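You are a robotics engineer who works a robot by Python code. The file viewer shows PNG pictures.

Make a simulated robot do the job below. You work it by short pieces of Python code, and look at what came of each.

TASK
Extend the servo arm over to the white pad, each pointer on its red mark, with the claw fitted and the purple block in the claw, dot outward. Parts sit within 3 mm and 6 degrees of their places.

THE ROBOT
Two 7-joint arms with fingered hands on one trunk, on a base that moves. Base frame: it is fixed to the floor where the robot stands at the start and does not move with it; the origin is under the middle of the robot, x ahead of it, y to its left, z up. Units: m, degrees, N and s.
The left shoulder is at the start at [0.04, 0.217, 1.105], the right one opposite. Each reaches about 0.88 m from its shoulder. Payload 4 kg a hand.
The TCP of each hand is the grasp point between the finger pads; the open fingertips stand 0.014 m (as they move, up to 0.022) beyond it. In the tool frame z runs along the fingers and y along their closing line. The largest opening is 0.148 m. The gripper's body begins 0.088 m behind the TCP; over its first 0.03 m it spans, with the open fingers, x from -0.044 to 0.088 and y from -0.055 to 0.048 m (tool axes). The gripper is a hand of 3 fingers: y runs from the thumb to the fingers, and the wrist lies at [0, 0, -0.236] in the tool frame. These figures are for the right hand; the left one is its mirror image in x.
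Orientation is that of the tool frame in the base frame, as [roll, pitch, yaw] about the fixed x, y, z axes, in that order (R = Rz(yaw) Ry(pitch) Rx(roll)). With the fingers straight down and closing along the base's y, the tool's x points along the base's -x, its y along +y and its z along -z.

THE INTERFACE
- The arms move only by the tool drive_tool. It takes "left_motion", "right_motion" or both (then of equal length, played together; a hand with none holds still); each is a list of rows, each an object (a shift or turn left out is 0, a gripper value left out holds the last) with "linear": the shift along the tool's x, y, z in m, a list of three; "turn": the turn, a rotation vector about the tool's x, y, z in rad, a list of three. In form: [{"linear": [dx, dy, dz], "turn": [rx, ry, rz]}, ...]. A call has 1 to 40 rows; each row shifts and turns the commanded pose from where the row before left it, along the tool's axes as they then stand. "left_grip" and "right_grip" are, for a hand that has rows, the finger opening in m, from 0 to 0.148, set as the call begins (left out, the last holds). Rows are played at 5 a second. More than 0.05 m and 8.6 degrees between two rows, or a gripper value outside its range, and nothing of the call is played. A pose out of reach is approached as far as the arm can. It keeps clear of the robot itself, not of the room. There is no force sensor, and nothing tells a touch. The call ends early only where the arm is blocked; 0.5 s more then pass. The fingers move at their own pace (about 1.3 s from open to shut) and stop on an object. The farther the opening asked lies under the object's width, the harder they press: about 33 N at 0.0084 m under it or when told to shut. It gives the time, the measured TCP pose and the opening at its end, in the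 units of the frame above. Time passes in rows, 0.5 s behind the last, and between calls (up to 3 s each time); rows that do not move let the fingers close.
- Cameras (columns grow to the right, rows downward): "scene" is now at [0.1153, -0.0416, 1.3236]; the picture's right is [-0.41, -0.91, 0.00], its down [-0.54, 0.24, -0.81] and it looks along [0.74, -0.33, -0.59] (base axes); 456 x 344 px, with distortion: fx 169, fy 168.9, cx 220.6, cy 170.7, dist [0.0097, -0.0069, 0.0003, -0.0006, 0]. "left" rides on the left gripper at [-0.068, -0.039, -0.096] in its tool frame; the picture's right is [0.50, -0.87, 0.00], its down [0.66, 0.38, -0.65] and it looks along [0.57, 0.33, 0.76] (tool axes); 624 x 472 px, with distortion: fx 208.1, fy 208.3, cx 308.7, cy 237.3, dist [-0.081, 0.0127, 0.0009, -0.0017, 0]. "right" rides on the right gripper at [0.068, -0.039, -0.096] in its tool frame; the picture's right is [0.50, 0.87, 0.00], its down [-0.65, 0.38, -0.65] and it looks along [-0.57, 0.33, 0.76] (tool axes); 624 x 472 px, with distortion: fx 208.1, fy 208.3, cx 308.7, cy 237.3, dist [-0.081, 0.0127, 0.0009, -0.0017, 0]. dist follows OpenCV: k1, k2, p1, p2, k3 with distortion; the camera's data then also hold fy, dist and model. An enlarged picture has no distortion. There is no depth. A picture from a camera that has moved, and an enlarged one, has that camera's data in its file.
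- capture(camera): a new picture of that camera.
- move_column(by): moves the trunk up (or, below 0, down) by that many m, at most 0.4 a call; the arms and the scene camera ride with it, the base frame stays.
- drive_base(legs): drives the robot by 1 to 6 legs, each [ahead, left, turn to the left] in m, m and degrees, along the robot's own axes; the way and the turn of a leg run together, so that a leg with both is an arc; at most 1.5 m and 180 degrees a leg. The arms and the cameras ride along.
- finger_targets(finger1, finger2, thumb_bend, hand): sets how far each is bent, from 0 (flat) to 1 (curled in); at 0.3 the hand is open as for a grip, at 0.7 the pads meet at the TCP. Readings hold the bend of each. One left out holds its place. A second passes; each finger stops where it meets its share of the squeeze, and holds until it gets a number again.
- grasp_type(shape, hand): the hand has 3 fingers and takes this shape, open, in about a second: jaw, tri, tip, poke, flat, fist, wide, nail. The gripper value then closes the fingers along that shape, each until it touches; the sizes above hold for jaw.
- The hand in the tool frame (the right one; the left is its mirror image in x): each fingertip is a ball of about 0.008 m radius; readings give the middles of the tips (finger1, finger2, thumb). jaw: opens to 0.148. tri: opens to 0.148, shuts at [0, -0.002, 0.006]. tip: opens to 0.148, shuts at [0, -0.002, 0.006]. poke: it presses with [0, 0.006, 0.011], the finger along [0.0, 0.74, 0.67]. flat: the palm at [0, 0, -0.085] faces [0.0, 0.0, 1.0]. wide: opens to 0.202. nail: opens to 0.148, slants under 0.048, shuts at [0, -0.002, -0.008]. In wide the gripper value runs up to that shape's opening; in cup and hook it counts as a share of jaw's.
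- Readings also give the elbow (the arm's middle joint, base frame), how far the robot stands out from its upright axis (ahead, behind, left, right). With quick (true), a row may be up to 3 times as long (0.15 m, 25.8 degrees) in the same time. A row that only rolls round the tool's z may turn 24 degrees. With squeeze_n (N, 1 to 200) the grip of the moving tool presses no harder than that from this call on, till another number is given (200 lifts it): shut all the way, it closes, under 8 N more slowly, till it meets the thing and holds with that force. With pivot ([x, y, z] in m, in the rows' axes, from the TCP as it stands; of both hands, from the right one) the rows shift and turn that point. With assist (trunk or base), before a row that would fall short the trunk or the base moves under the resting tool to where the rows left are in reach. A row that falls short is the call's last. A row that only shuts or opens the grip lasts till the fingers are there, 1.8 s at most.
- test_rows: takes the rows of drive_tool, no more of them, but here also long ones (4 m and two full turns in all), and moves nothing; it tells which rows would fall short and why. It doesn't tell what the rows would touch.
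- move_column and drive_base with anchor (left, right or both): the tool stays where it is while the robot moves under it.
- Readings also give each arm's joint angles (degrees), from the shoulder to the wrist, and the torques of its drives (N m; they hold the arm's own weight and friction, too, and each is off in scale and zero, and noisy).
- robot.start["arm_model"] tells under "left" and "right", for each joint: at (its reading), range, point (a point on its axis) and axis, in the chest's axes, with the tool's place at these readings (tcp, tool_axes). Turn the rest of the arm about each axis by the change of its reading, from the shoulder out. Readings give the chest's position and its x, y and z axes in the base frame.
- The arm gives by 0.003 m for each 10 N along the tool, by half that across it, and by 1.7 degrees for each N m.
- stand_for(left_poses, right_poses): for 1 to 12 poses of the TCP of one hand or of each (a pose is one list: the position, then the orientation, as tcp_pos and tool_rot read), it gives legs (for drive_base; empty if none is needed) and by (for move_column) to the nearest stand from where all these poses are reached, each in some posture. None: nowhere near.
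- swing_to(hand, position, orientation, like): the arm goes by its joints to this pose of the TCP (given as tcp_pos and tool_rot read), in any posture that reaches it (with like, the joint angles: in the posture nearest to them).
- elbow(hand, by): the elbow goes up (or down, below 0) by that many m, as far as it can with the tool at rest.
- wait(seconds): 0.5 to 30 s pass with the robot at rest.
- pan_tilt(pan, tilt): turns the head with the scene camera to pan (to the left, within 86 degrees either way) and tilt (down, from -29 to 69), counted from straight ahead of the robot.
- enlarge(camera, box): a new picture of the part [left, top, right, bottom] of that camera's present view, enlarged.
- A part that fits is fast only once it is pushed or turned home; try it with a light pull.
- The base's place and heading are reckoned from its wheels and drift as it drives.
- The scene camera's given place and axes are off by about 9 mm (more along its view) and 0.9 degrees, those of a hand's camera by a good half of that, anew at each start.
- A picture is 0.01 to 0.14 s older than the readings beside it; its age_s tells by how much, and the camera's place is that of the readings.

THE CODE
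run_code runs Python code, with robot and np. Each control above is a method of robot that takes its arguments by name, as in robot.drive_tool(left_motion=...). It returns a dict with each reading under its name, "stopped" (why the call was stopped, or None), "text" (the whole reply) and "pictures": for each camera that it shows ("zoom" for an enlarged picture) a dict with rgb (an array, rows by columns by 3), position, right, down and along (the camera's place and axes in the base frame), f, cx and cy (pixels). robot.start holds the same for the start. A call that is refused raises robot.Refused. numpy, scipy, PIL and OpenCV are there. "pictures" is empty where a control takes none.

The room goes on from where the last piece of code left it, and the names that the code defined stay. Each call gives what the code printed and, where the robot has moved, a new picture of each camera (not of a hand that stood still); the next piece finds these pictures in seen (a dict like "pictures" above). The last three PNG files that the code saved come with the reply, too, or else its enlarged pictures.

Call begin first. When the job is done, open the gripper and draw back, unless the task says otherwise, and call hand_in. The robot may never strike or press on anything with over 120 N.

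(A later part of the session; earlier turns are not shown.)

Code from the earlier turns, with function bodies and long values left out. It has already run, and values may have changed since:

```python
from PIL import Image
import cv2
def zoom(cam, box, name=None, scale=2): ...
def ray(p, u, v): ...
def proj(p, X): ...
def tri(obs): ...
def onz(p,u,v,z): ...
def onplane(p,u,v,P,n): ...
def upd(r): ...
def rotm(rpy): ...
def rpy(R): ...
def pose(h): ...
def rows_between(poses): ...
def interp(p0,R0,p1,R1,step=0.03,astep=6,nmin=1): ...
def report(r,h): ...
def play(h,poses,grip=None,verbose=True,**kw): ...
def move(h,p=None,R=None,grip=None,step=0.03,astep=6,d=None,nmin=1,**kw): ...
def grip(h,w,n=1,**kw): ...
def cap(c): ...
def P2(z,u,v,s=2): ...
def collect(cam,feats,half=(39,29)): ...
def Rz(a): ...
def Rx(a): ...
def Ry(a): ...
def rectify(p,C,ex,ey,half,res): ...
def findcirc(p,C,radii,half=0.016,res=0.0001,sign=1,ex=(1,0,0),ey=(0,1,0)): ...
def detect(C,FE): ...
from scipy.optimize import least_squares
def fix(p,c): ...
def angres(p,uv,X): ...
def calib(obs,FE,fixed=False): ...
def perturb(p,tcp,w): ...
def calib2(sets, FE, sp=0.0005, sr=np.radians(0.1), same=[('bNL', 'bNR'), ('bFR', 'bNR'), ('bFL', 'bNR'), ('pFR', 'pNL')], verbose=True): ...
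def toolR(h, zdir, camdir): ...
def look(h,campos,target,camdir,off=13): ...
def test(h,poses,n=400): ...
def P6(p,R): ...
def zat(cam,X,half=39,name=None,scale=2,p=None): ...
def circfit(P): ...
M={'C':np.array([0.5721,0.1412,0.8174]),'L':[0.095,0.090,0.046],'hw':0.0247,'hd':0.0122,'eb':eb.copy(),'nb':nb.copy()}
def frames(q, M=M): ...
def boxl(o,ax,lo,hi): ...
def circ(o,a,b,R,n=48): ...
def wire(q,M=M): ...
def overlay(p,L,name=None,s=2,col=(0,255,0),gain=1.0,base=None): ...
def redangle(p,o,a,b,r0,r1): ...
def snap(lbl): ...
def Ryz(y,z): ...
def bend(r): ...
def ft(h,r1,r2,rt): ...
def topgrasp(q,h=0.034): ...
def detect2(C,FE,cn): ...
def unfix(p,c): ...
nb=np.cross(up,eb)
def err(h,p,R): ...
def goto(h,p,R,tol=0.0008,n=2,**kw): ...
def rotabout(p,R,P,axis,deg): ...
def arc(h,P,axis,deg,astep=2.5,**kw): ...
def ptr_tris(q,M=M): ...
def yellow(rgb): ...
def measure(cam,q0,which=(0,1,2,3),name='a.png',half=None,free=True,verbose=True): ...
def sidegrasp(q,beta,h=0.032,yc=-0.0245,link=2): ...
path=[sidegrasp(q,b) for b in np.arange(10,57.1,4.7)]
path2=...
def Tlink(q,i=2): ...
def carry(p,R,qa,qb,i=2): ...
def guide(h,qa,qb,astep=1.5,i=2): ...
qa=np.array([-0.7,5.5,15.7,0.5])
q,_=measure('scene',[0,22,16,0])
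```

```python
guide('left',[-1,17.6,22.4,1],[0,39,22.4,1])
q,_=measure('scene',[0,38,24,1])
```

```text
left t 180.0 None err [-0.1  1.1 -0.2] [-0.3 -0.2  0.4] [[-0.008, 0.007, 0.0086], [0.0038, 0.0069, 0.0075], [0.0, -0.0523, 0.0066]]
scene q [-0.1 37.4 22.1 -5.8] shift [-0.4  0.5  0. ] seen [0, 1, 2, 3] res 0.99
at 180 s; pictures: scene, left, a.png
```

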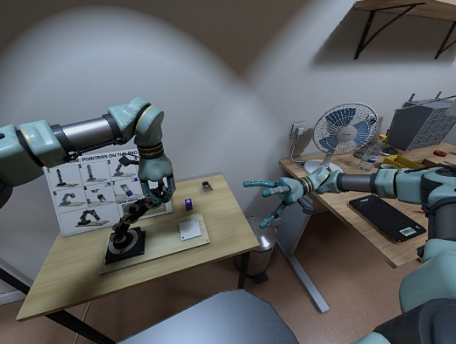

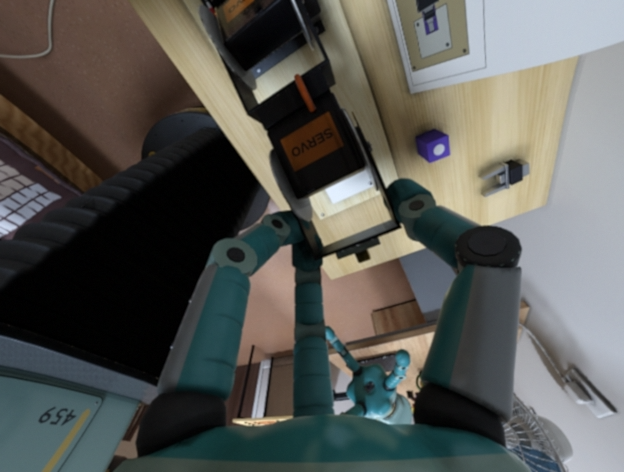

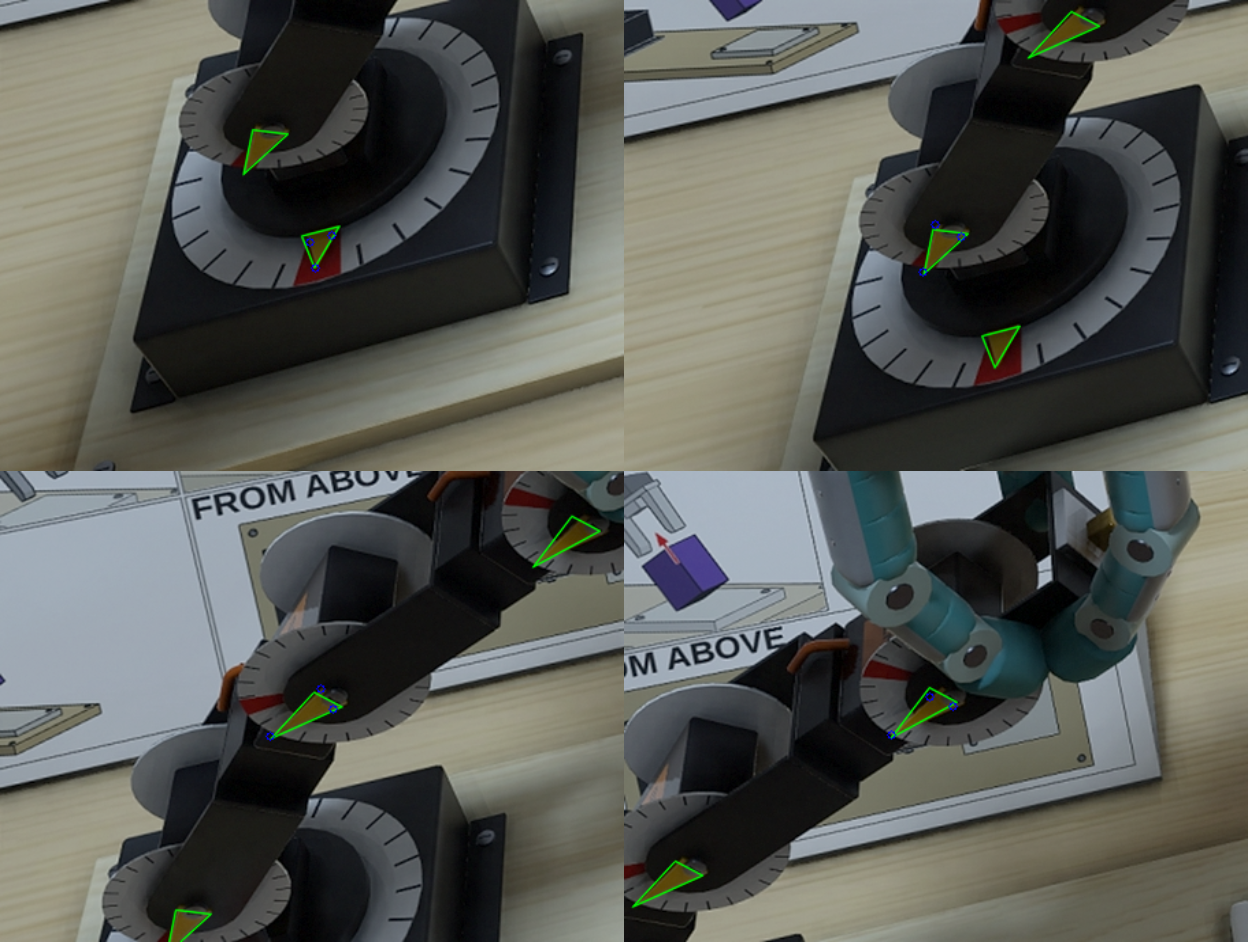

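```python
grip('right',0.0,n=5)
pv=look('right',np.array([0.32,-0.04,0.87]),[0.55,0.06,0.87],(-0.4,0.9,0)); print(pv[0],pv[0]-pv[1][:,2]*0.236)
test('right',[pv])
r=move('right',*pv); print(r['right_joint angles'],r['right_elbow'])
q,_=measure('right',[0,38,23,0])
```

```text
[ 0.4438 -0.0459  0.8698] [ 0.2541 -0.1863  0.8698]
every row is in reach
right t 188.8 stopped None pos [0.4459, -0.0454, 0.8707] rot [89.8, -30.0, 126.5] w 0.0003
[42.5, 46.6, -90.4, 134.1, 113.5, 61.1, -73.6] [0.2259, -0.4623, 0.9043]
right q [-0.7 38.3 24.  -2.7] shift [0.1 0.5 0.6] seen [0, 1, 2, 3] res 1.06
at 189 s; pictures: scene, right, a.png
```

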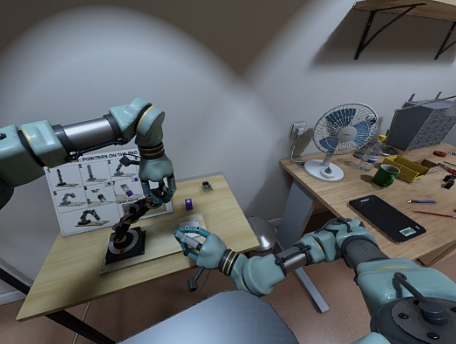

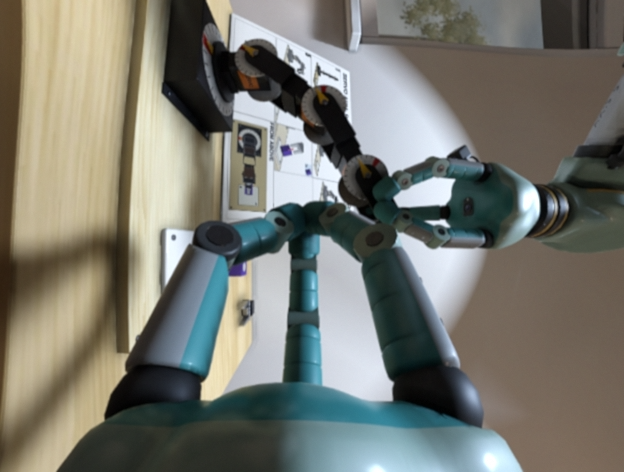

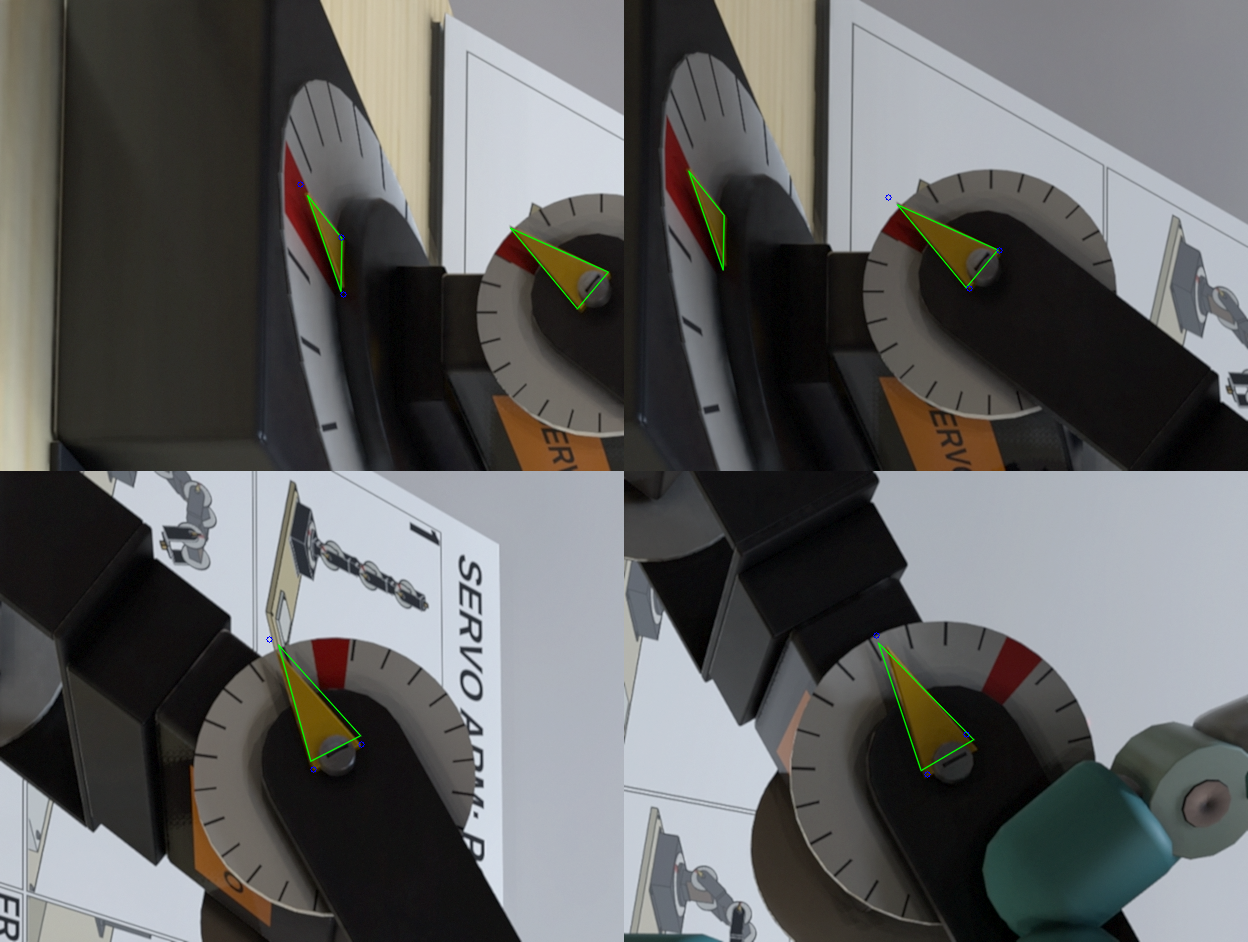

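```python
def samp(L,ds=0.001):
    P=[];Tn=[]
    for l in L:
        for a,b in zip(l[:-1],l[1:]):
            n=samp.cnt.setdefault((len(P),),max(1,int(round(np.linalg.norm(b-a)/ds))))
            t=(np.arange(n)+0.5)/n; P.append(a+(b-a)*t[:,None]); Tn.append(np.tile((b-a)/np.linalg.norm(b-a),(n,1)))
    return np.vstack(P),np.vstack(Tn)
from scipy.ndimage import map_coordinates
def edgefit(views,fn,x0,xs,prior=None,widths=(0.002,0.0012,0.0007,0.0005),ds=0.001,thr=2.5,verbose=True):
    # fn(x,view index) -> polylines
    x=np.array(x0,float); xs=np.array(xs,float); cnts=[{} for v in views]
    G=[cv2.GaussianBlur((255*(v['rgb']/255.)**0.6).astype(np.float32),(0,0),1.0) for v in views]
    def pts_(x,i):
        samp.cnt=cnts[i]; return samp(fn(x,i),ds)
    for w in widths:
        data=[]
        for i,v in enumerate(views):
            P,Tn=pts_(x,i); uv=proj(v,P); t=proj(v,P+Tn*1e-4)-uv; t/=np.linalg.norm(t,axis=1)[:,None]+1e-12; nr=np.c_[-t[:,1],t[:,0]]
            mpp=np.maximum((P-v['position'])@v['along'],0.01)/v['f']; H,W=G[i].shape[:2]
            ok=(uv[:,0]>4)&(uv[:,0]<W-5)&(uv[:,1]>4)&(uv[:,1]<H-5)
            k=max(3,int(w/np.median(mpp))); s=np.arange(-k-1,k+1.01,0.5)
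            pr=0
            for dt in(-1.5,0,1.5):
                Q=uv[:,None]+nr[:,None]*s[None,:,None]+t[:,None]*dt
                pr=pr+np.stack([map_coordinates(G[i][...,c],[Q[...,1],Q[...,0]],order=1,mode='nearest') for c in range(3)],-1)/3
            g=np.linalg.norm(pr[:,2:]-pr[:,:-2],axis=-1)/np.sqrt(3); ss=s[1:-1]
            j=np.argmax(g*np.exp(-0.5*(ss/k)**2),1); ar=np.arange(len(j)); jj=np.clip(j,1,len(ss)-2)
            g0,g1,g2=g[ar,jj-1],g[ar,jj],g[ar,jj+1]; off=np.clip(0.5*(g0-g2)/np.minimum(g0-2*g1+g2,-1e-6),-1,1)*0.5
            ok&=(g1>thr)&(j==jj)&(g1>=g0)&(g1>=g2)
            data.append((ok,uv+nr*(ss[jj]+off)[:,None],nr,mpp))
        def f(y):
            xx=y*xs; out=[]
            for i,v in enumerate(views):
                ok,tg,nr,mpp=data[i]; P,_=pts_(xx,i)
                e=(((proj(v,P)-tg)*nr).sum(1)*mpp)[ok]/(w/3)
                out.append(np.sign(e)*np.sqrt(np.log1p(e*e)))
            if prior is not None: out.append((xx-np.array(x0))/np.array(prior))
            return np.concatenate(out)
        sol=least_squares(f,x/xs,diff_step=None,max_nfev=15); x=sol.x*xs
    e=np.concatenate([(((proj(v,pts_(x,i)[0])-data[i][1])*data[i][2]).sum(1)*data[i][3])[data[i][0]] for i,v in enumerate(views)])
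    if verbose: print('edges',len(e),'of',sum(len(d[0]) for d in data),'med abs mm',np.round(np.median(np.abs(e))*1000,3))
    return x
def arcl(o,a,b,R,t0,t1,n=24):
    t=np.radians(np.linspace(t0,t1,n+1)); return o+R*(np.cos(t)[:,None]*a+np.sin(t)[:,None]*b)
def armedges(q,sh=np.zeros(3),links=(0,1,2),base=True):
    L=[]
    if base:
        c=np.array([M['C'][0],M['C'][1],0.7703]); L.append(arcl(c,-M['nb'],M['eb'],0.0468,-70,70))
        t=ptr_tris(q)[0]; L+=[t[[0,1]],t[[0,2]]]
    for i,(o,u,v,n) in enumerate(frames(q)):
        if i not in links: continue
        L.append(arcl(o-n*M['dial_n'],u,v,M['dial_r'],45,315))
        b=o-n*M['hw']
        for s in(-1,1): L.append(np.array([b+s*v*M['hd'],b+s*v*M['hd']+u*0.020]))
        L.append(arcl(b,u,v,M['hd'],90,150,8));L.append(arcl(b,u,v,M['hd'],210,270,8))
        t=ptr_tris(q)[i+1]; L+=[t[[0,1]],t[[0,2]]]
    return [l+sh for l in L]
def montage(ims,name,cols=2):
    h=max(i.shape[0] for i in ims); w=max(i.shape[1] for i in ims)
    ims=[np.pad(i,((0,h-i.shape[0]),(0,w-i.shape[1]),(0,0))) for i in ims]
    while len(ims)%cols: ims.append(ims[0]*0)
    Image.fromarray(np.vstack([np.hstack(ims[i:i+cols]) for i in range(0,len(ims),cols)])).save(name)
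def measure2(cam,q0,name='a.png',which=(0,1,2,3),coarse=True):
    if coarse: q0,_=measure(cam,q0,name=None,verbose=False,which=which)
    p=cap(cam); H,W=p['rgb'].shape[:2]; V=[]; idx=[]
    for i in which:
        X=ptr_tris(q0)[0].mean(0) if i==0 else frames(q0)[i-1][0]-frames(q0)[i-1][3]*0.022
        uv=proj(fix(p,cam),X)[0]
        if not(0<uv[0]<W and 0<uv[1]<H) or (X-p['position'])@p['along']<0.02: continue
        d=(X-p['position'])@p['along']
        V.append(zat(cam,X,max(28 if cam=='scene' else 39,p['f']*0.036/d),p=p)); idx.append(i)
    fn=lambda x,k:armedges(x[:4],x[4:7],links=(idx[k]-1,),base=idx[k]==0)
    x=edgefit(V,fn,np.r_[q0,0,0,0],[1,1,1,1,.001,.001,.001],prior=[5,5,5,5,.0004,.0004,.0004],widths=(0.003,0.002,0.0012,0.0007,0.0005))
    print(cam,'q',np.round(x[:4],1),'shift',np.round(x[4:]*1000,1),idx)
    if name: montage([overlay(v,fn(x,k),s=1,gain=1.4) for k,v in enumerate(V)],name)
    return x[:4],x[4:]
q,sh=measure2('right',[0,38,23,0],'b.png')
guide('left',q,[0,39,51,q[3]])
q,sh=measure2('right',[0,39,51,0])
```

```text
edges 515 of 848 med abs mm 0.074
right q [ 0.  38.7 23.   1.5] shift [-0.5 -0.2  1.1] [0, 1, 2, 3]
left t 192.9 None err [ 1.3 -0.1  1.3] [ 0.2 -0.1  0.1] [[-0.008, 0.007, 0.0086], [0.004, 0.0087, 0.0067], [0.0, -0.0523, 0.0066]]
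edges 503 of 848 med abs mm 0.059
right q [ 0.5 38.9 49.6 -0. ] shift [-0.3  0.1  1. ] [0, 1, 2, 3]
at 193 s; pictures: scene, left, b.png, a.png
```

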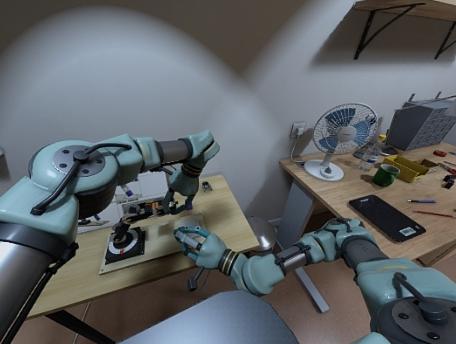

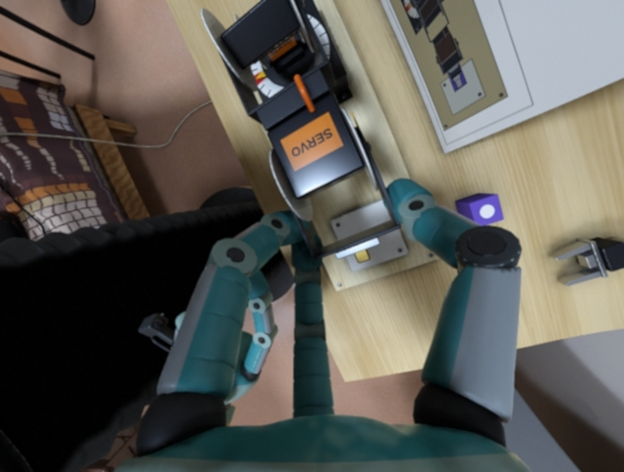

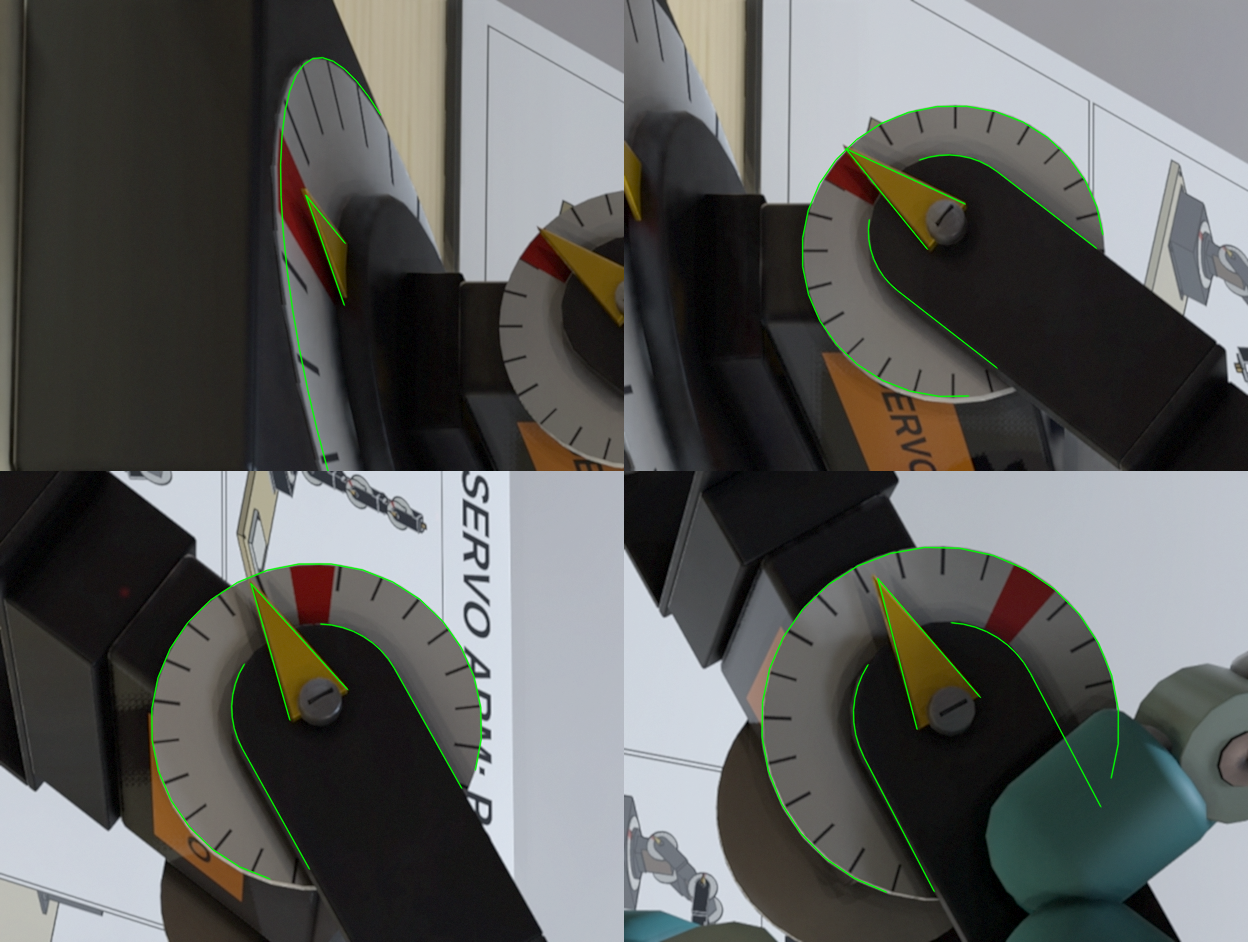

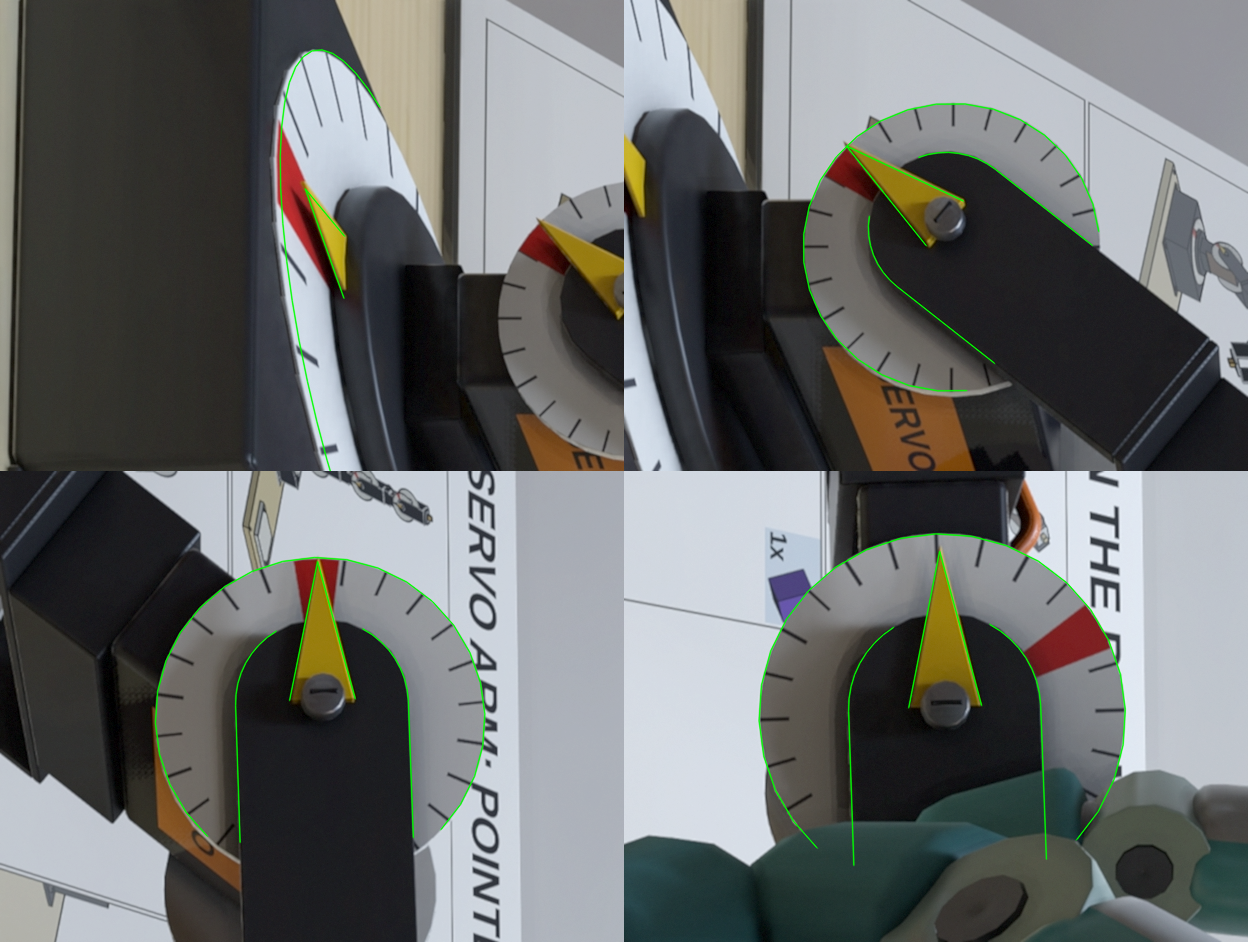

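```python
ft('left',0.032,0.032,0.070)
q,sh=measure2('right',q,name=None,coarse=False)
path=[sidegrasp(q,b,h=0.032-0.003*(b-57)/63,yc=-0.0245+0.0035*(b-57)/63) for b in np.linspace(60,120,13)]
path2=[sidegrasp([0,39,51,a],120,h=0.029,yc=-0.021) for a in np.linspace(0,70,6)]
test('left',path+path2)
r=play('left',path)
goto('left',*path[-1])
ft('left',0.024,0.024,0.058)
ft('left',0.012,0.012,0.044)
print(err('left',*path[-1]))
q,sh=measure2('right',q,coarse=False)
z=zat('left',frames(q)[2][0]+frames(q)[2][1]*0.03,90,'b.png')
```

```text
left [0.56, 0.57, 0.38] [[-0.0281, 0.0163, 0.0066], [0.0282, 0.017, 0.0058], [-0.0008, -0.074, 0.0062]]
edges 493 of 848 med abs mm 0.054
right q [ 0.7 38.8 49.6 -0.1] shift [-0.6 -1.  -1.3] [0, 1, 2, 3]
every row is in reach
left t 197.9 stopped None pos [0.5341, -0.0329, 0.898] rot [-179.5, -31.6, -95.8] w 0.0784
left t 199.6 stopped None err [-1.5  0.2  1. ] [-0.1 -0.3  0.4]
left [0.61, 0.61, 0.44] [[-0.0214, 0.013, 0.0062], [0.0218, 0.0122, 0.0057], [0.0005, -0.0577, 0.006]]
left [0.66, 0.66, 0.48] [[-0.0097, 0.0122, 0.0089], [0.01, 0.0111, 0.0071], [-0.0004, -0.0486, 0.006]]
(array([-1. , -0.1,  0.5]), array([ 0. , -0.3,  0.4]))
edges 479 of 848 med abs mm 0.056
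right q [ 0.1 38.8 49.6 -0.1] shift [-0.4 -1.  -1.4] [0, 1, 2, 3]
at 202 s; pictures: scene, left, a.png, b.png
```

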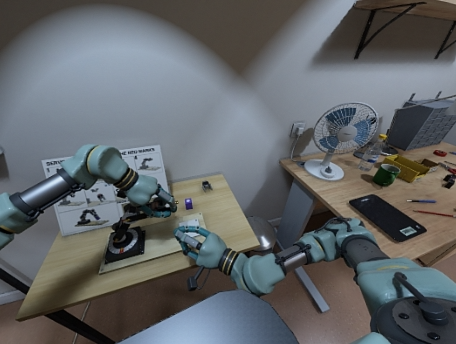

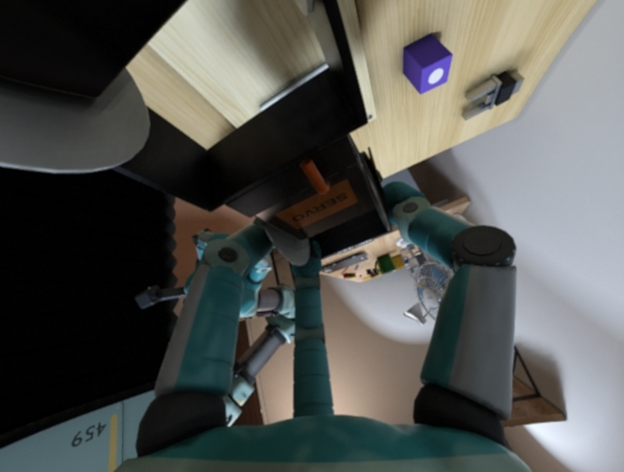

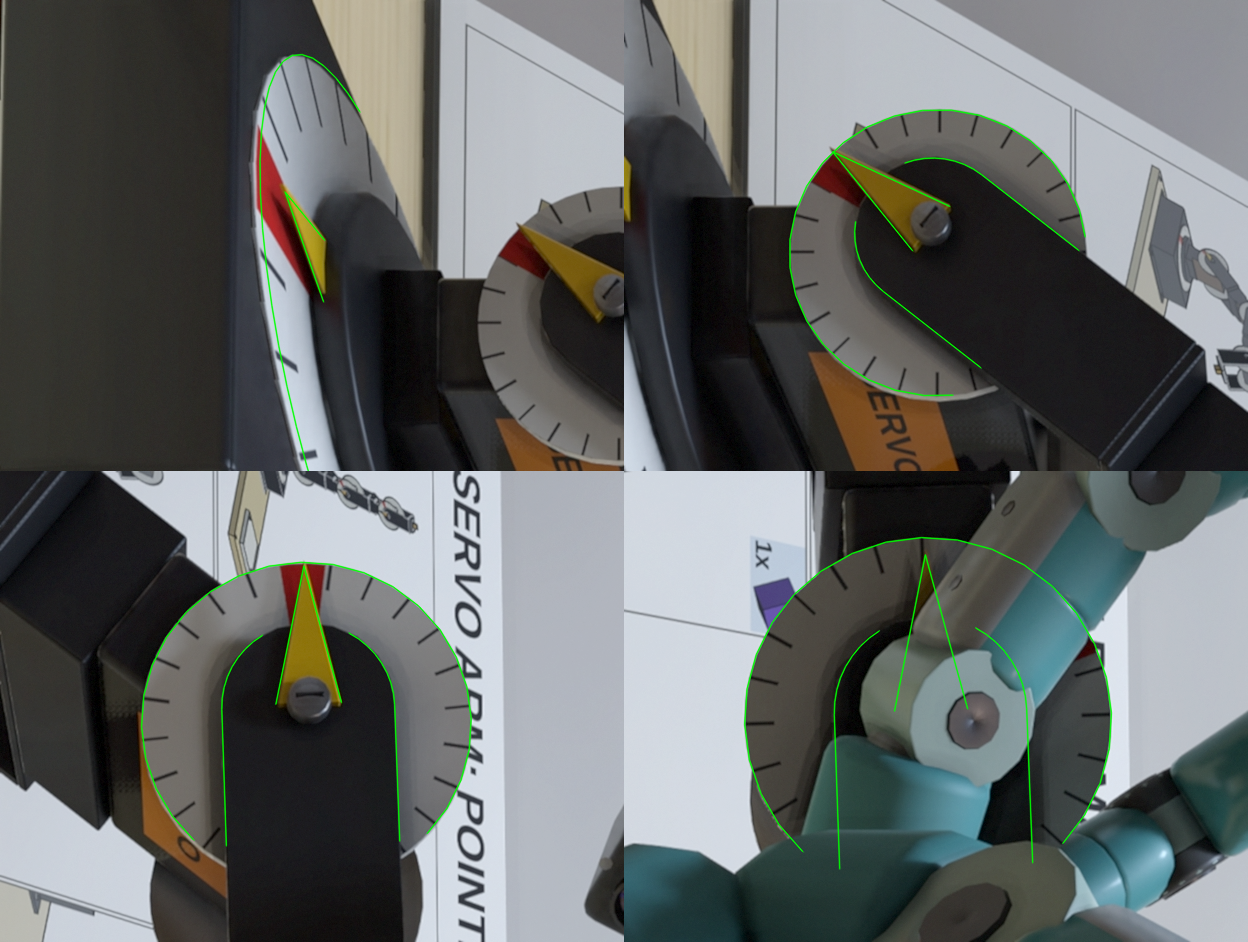

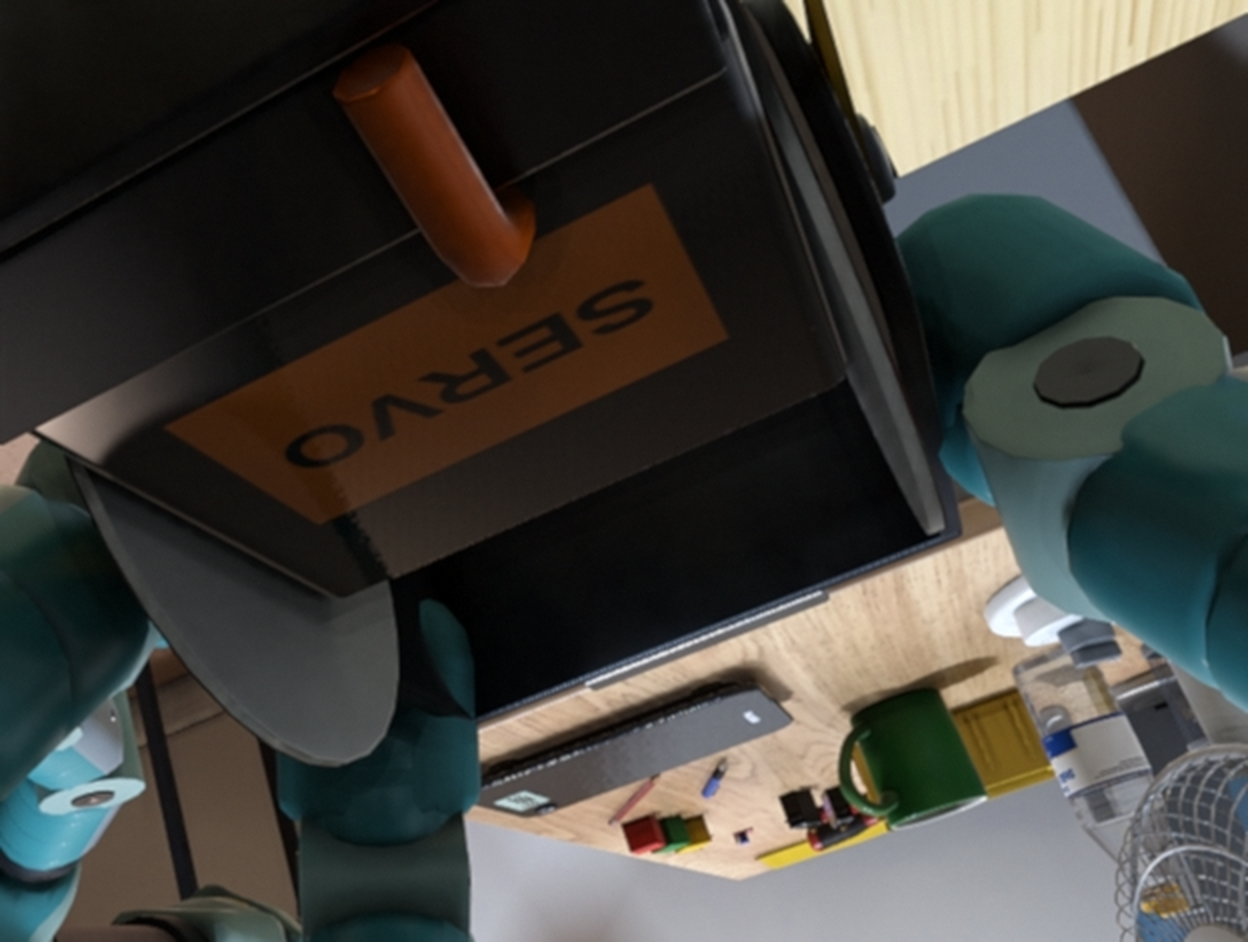

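```python
guide('left',q,[0,39,51,25])
q,sh=measure2('right',[0,39,51,20],coarse=False)
F=frames(q); z=zat('right',F[2][0],80); overlay(z,wire(q),'b.png',gain=1.5)
```

```text
left t 205.4 None err [ 0.5 -0.1  1. ] [-0.2  0.1 -0.3] [[-0.0091, 0.0124, 0.0071], [0.0102, 0.0123, 0.0057], [0.0002, -0.0478, 0.0064]]
edges 483 of 848 med abs mm 0.047
right q [-0.3 38.8 51.1 20.7] shift [-0.5 -1.1 -1.3] [0, 1, 2, 3]
at 205 s; pictures: scene, left, a.png, b.png
```

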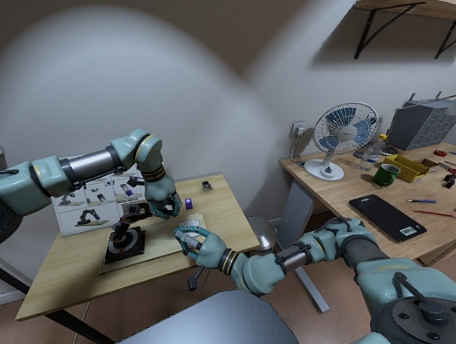

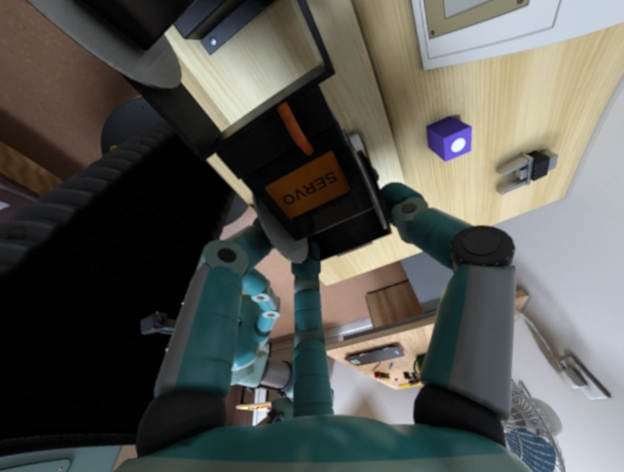

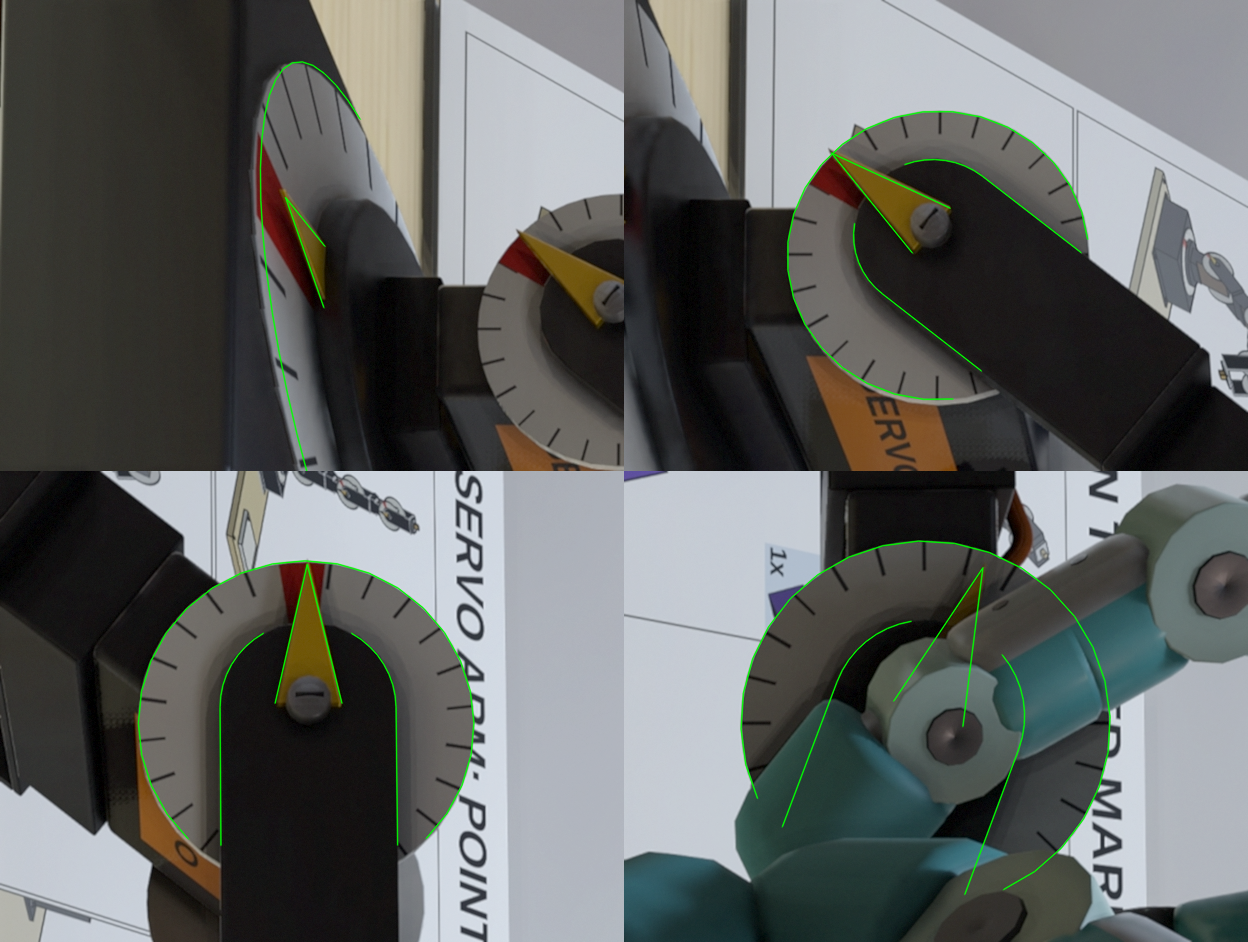

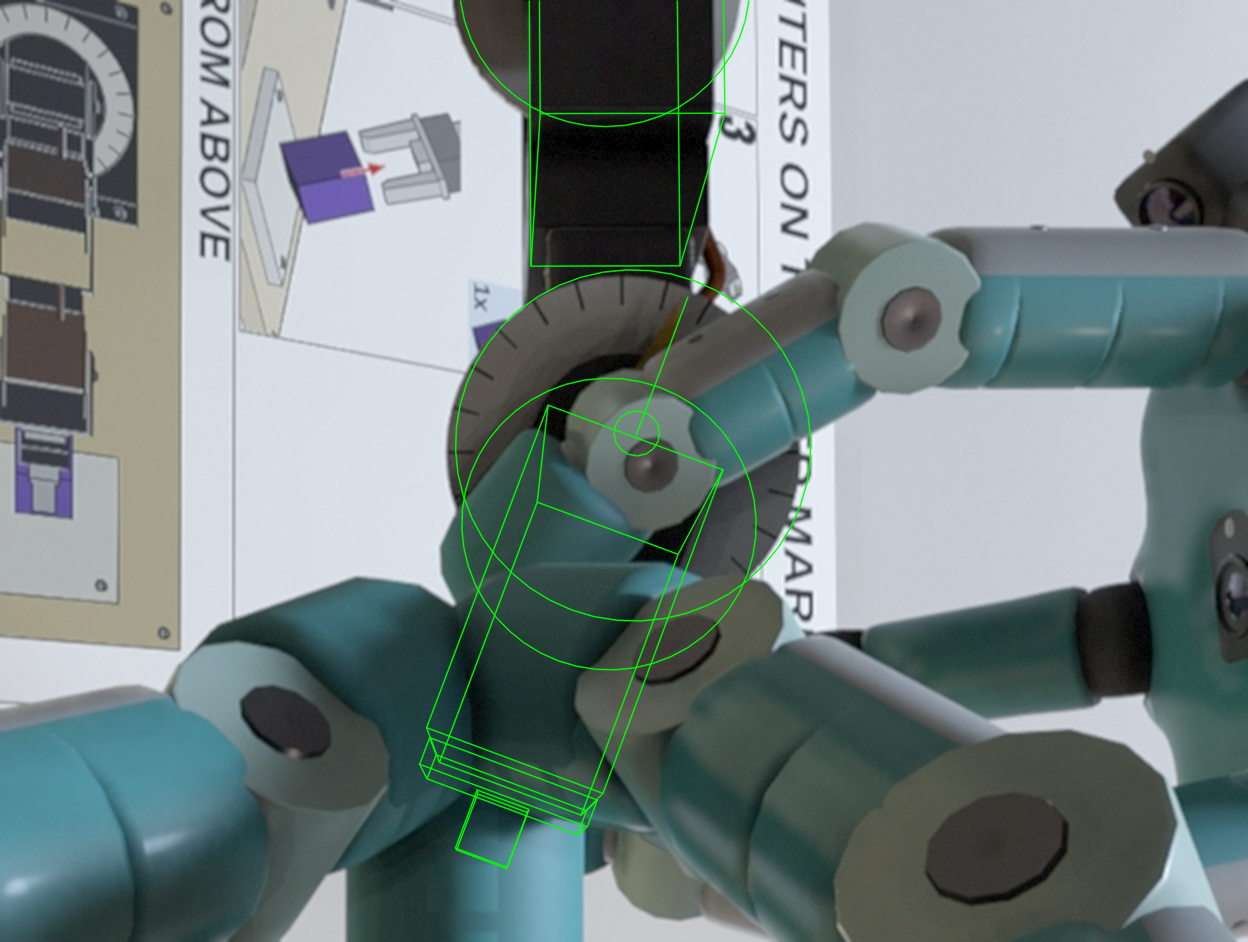

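```python
r=move('right',d=[-0.015,-0.045,-0.01])
guide('left',q,[0,39,51,62])
q,sh=measure2('right',[0,39,51,61],coarse=False)
F=frames(q); z=zat('right',F[2][0]+F[2][1]*0.02,70); overlay(z,[l+sh for l in wire(q)],'b.png',gain=1.5)
```

```text
right t 206.4 stopped None pos [0.4291, -0.09, 0.8592] rot [89.8, -30.0, 126.7] w 0.0003
left t 212.4 None err [-0.7 -0.3 -2.3] [-0.2  0.  -0.3] [[-0.0091, 0.0128, 0.0072], [0.0094, 0.0109, 0.0061], [0.0002, -0.0478, 0.0064]]
edges 450 of 848 med abs mm 0.062
right q [-0.5 39.1 51.4 59.2] shift [-0.5  0.3  0.5] [0, 1, 2, 3]
at 212 s; pictures: scene, right, left, a.png, b.png
```

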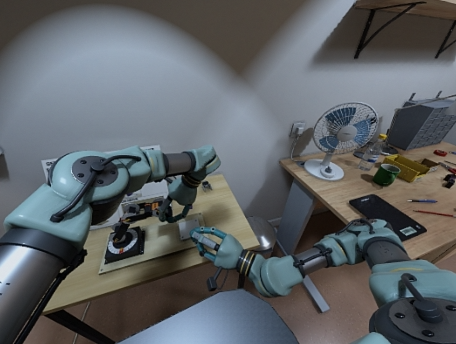

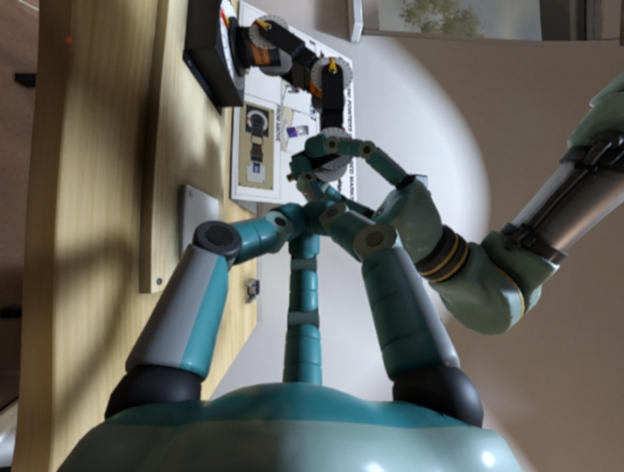

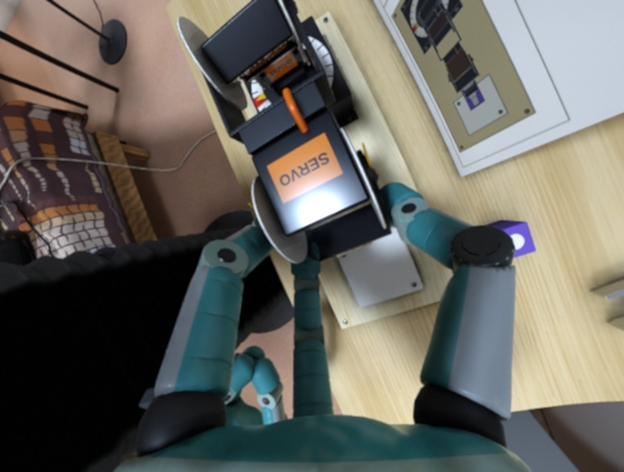

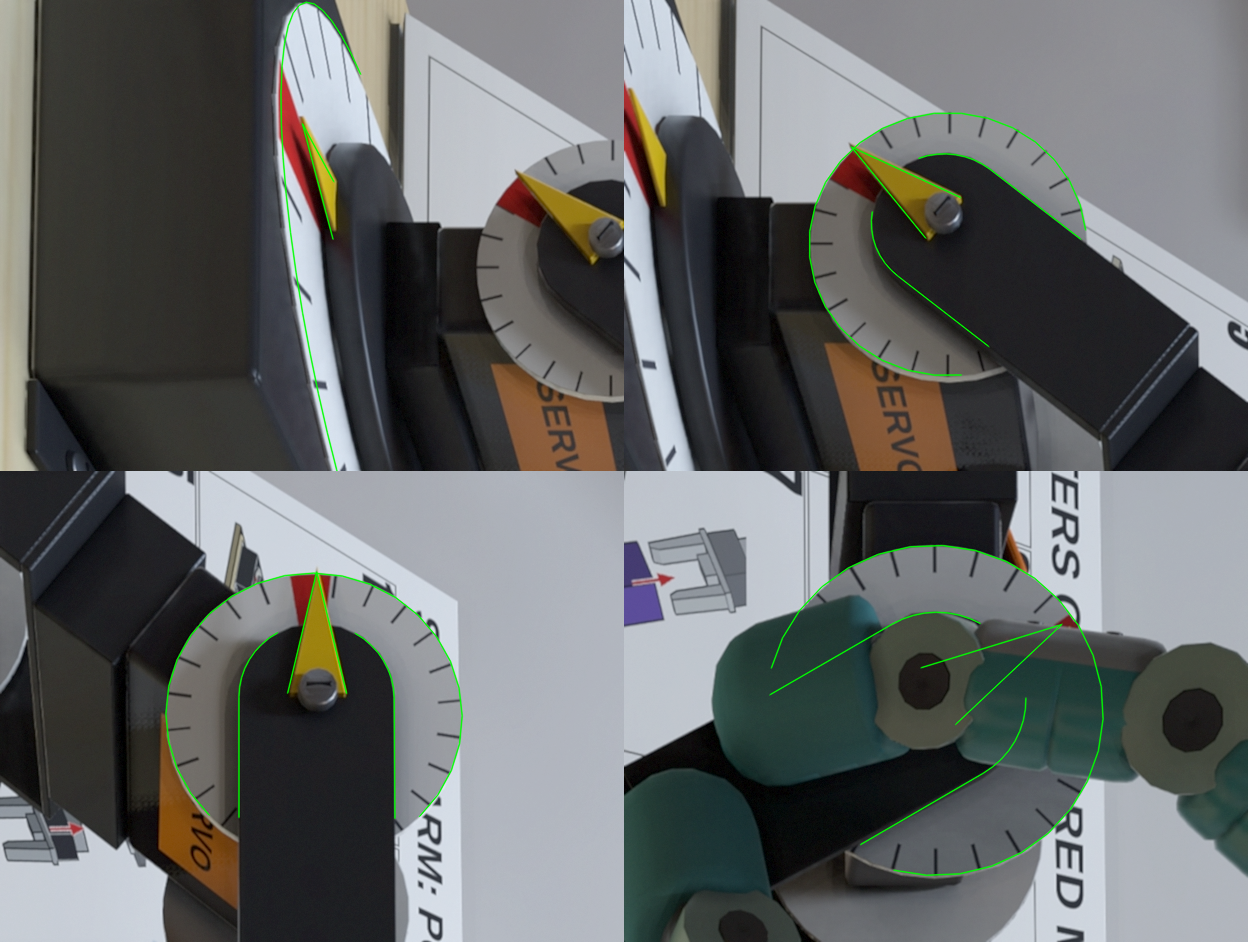

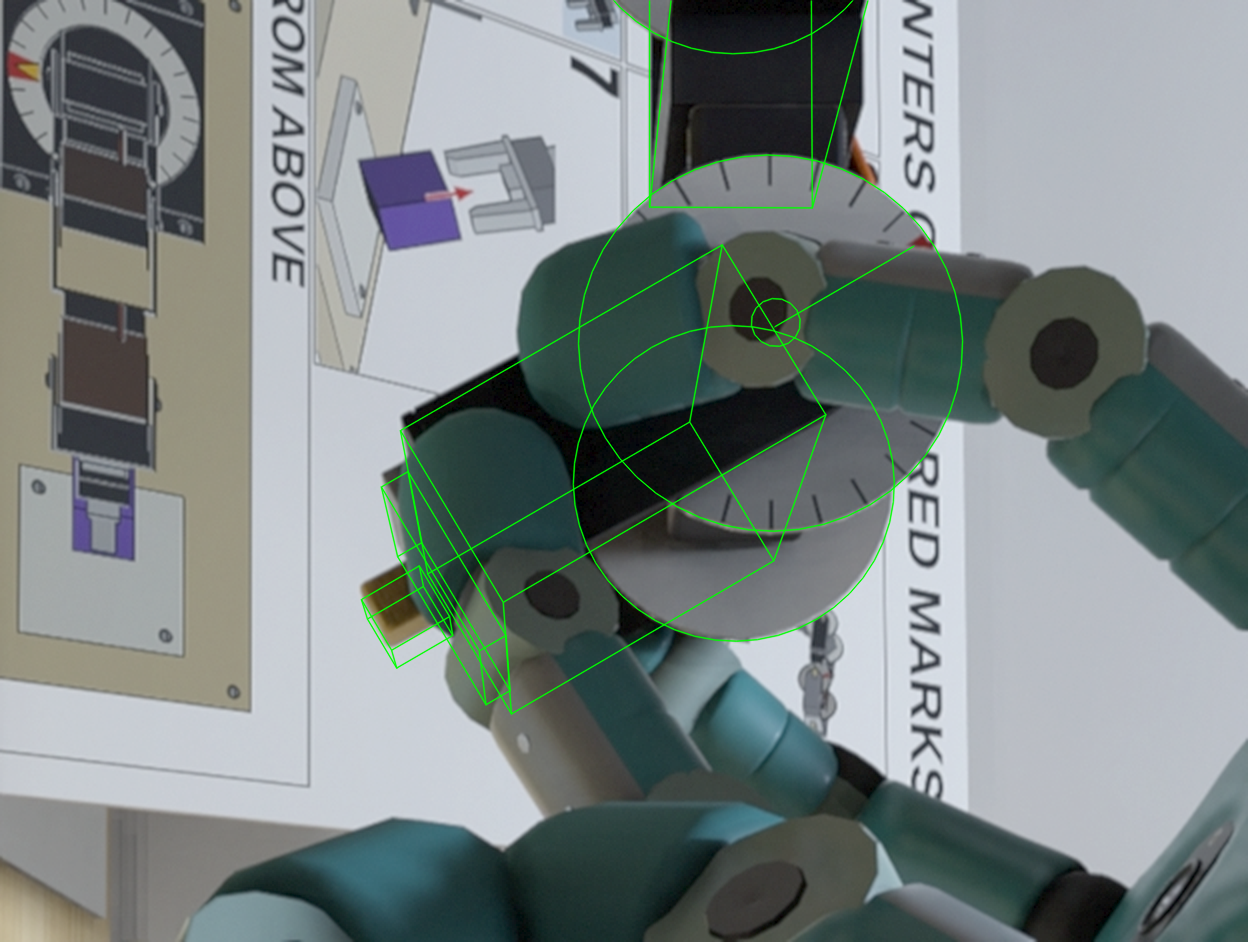

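```python
guide('left',[0,39,51,61],[0,39,51,62.5])
ft('left',0.035,0.035,0.072)
p0,R0=pose('left')
r=move('left',p0-R0[:,2]*0.05+[0,0.0,0.01],step=0.015)
r=move('left',[0.53,0.02,1.02],Ryz(-nb,[0,0,-1]))
q,sh=measure2('right',[0,39,51,62],coarse=False)
F=frames(q); z=zat('right',F[2][0]+F[2][1]*0.02,70); overlay(z,[l+sh for l in wire(q)],'b.png',gain=1.5)
```

```text
left t 213.1 None err [-0.2 -0.9  0.2] [-0.2 -0.1  0.1] [[-0.0091, 0.0128, 0.0072], [0.0094, 0.0109, 0.0061], [0.0002, -0.0478, 0.0064]]
left [0.55, 0.55, 0.37] [[-0.0307, 0.0186, 0.0055], [0.031, 0.0187, 0.0062], [0.0, -0.0742, 0.0065]]
left t 217.1 stopped None pos [0.5288, -0.0516, 0.9174] rot [-178.6, 37.5, -95.2] w 0.083
left t 219.8 stopped None pos [0.533, 0.0198, 1.0206] rot [-180.0, 0.6, -96.0] w 0.083
edges 518 of 848 med abs mm 0.056
right q [-0.3 39.1 51.3 62.3] shift [ 0.4  0.1 -0.3] [0, 1, 2, 3]
at 220 s; pictures: scene, left, a.png, b.png
```

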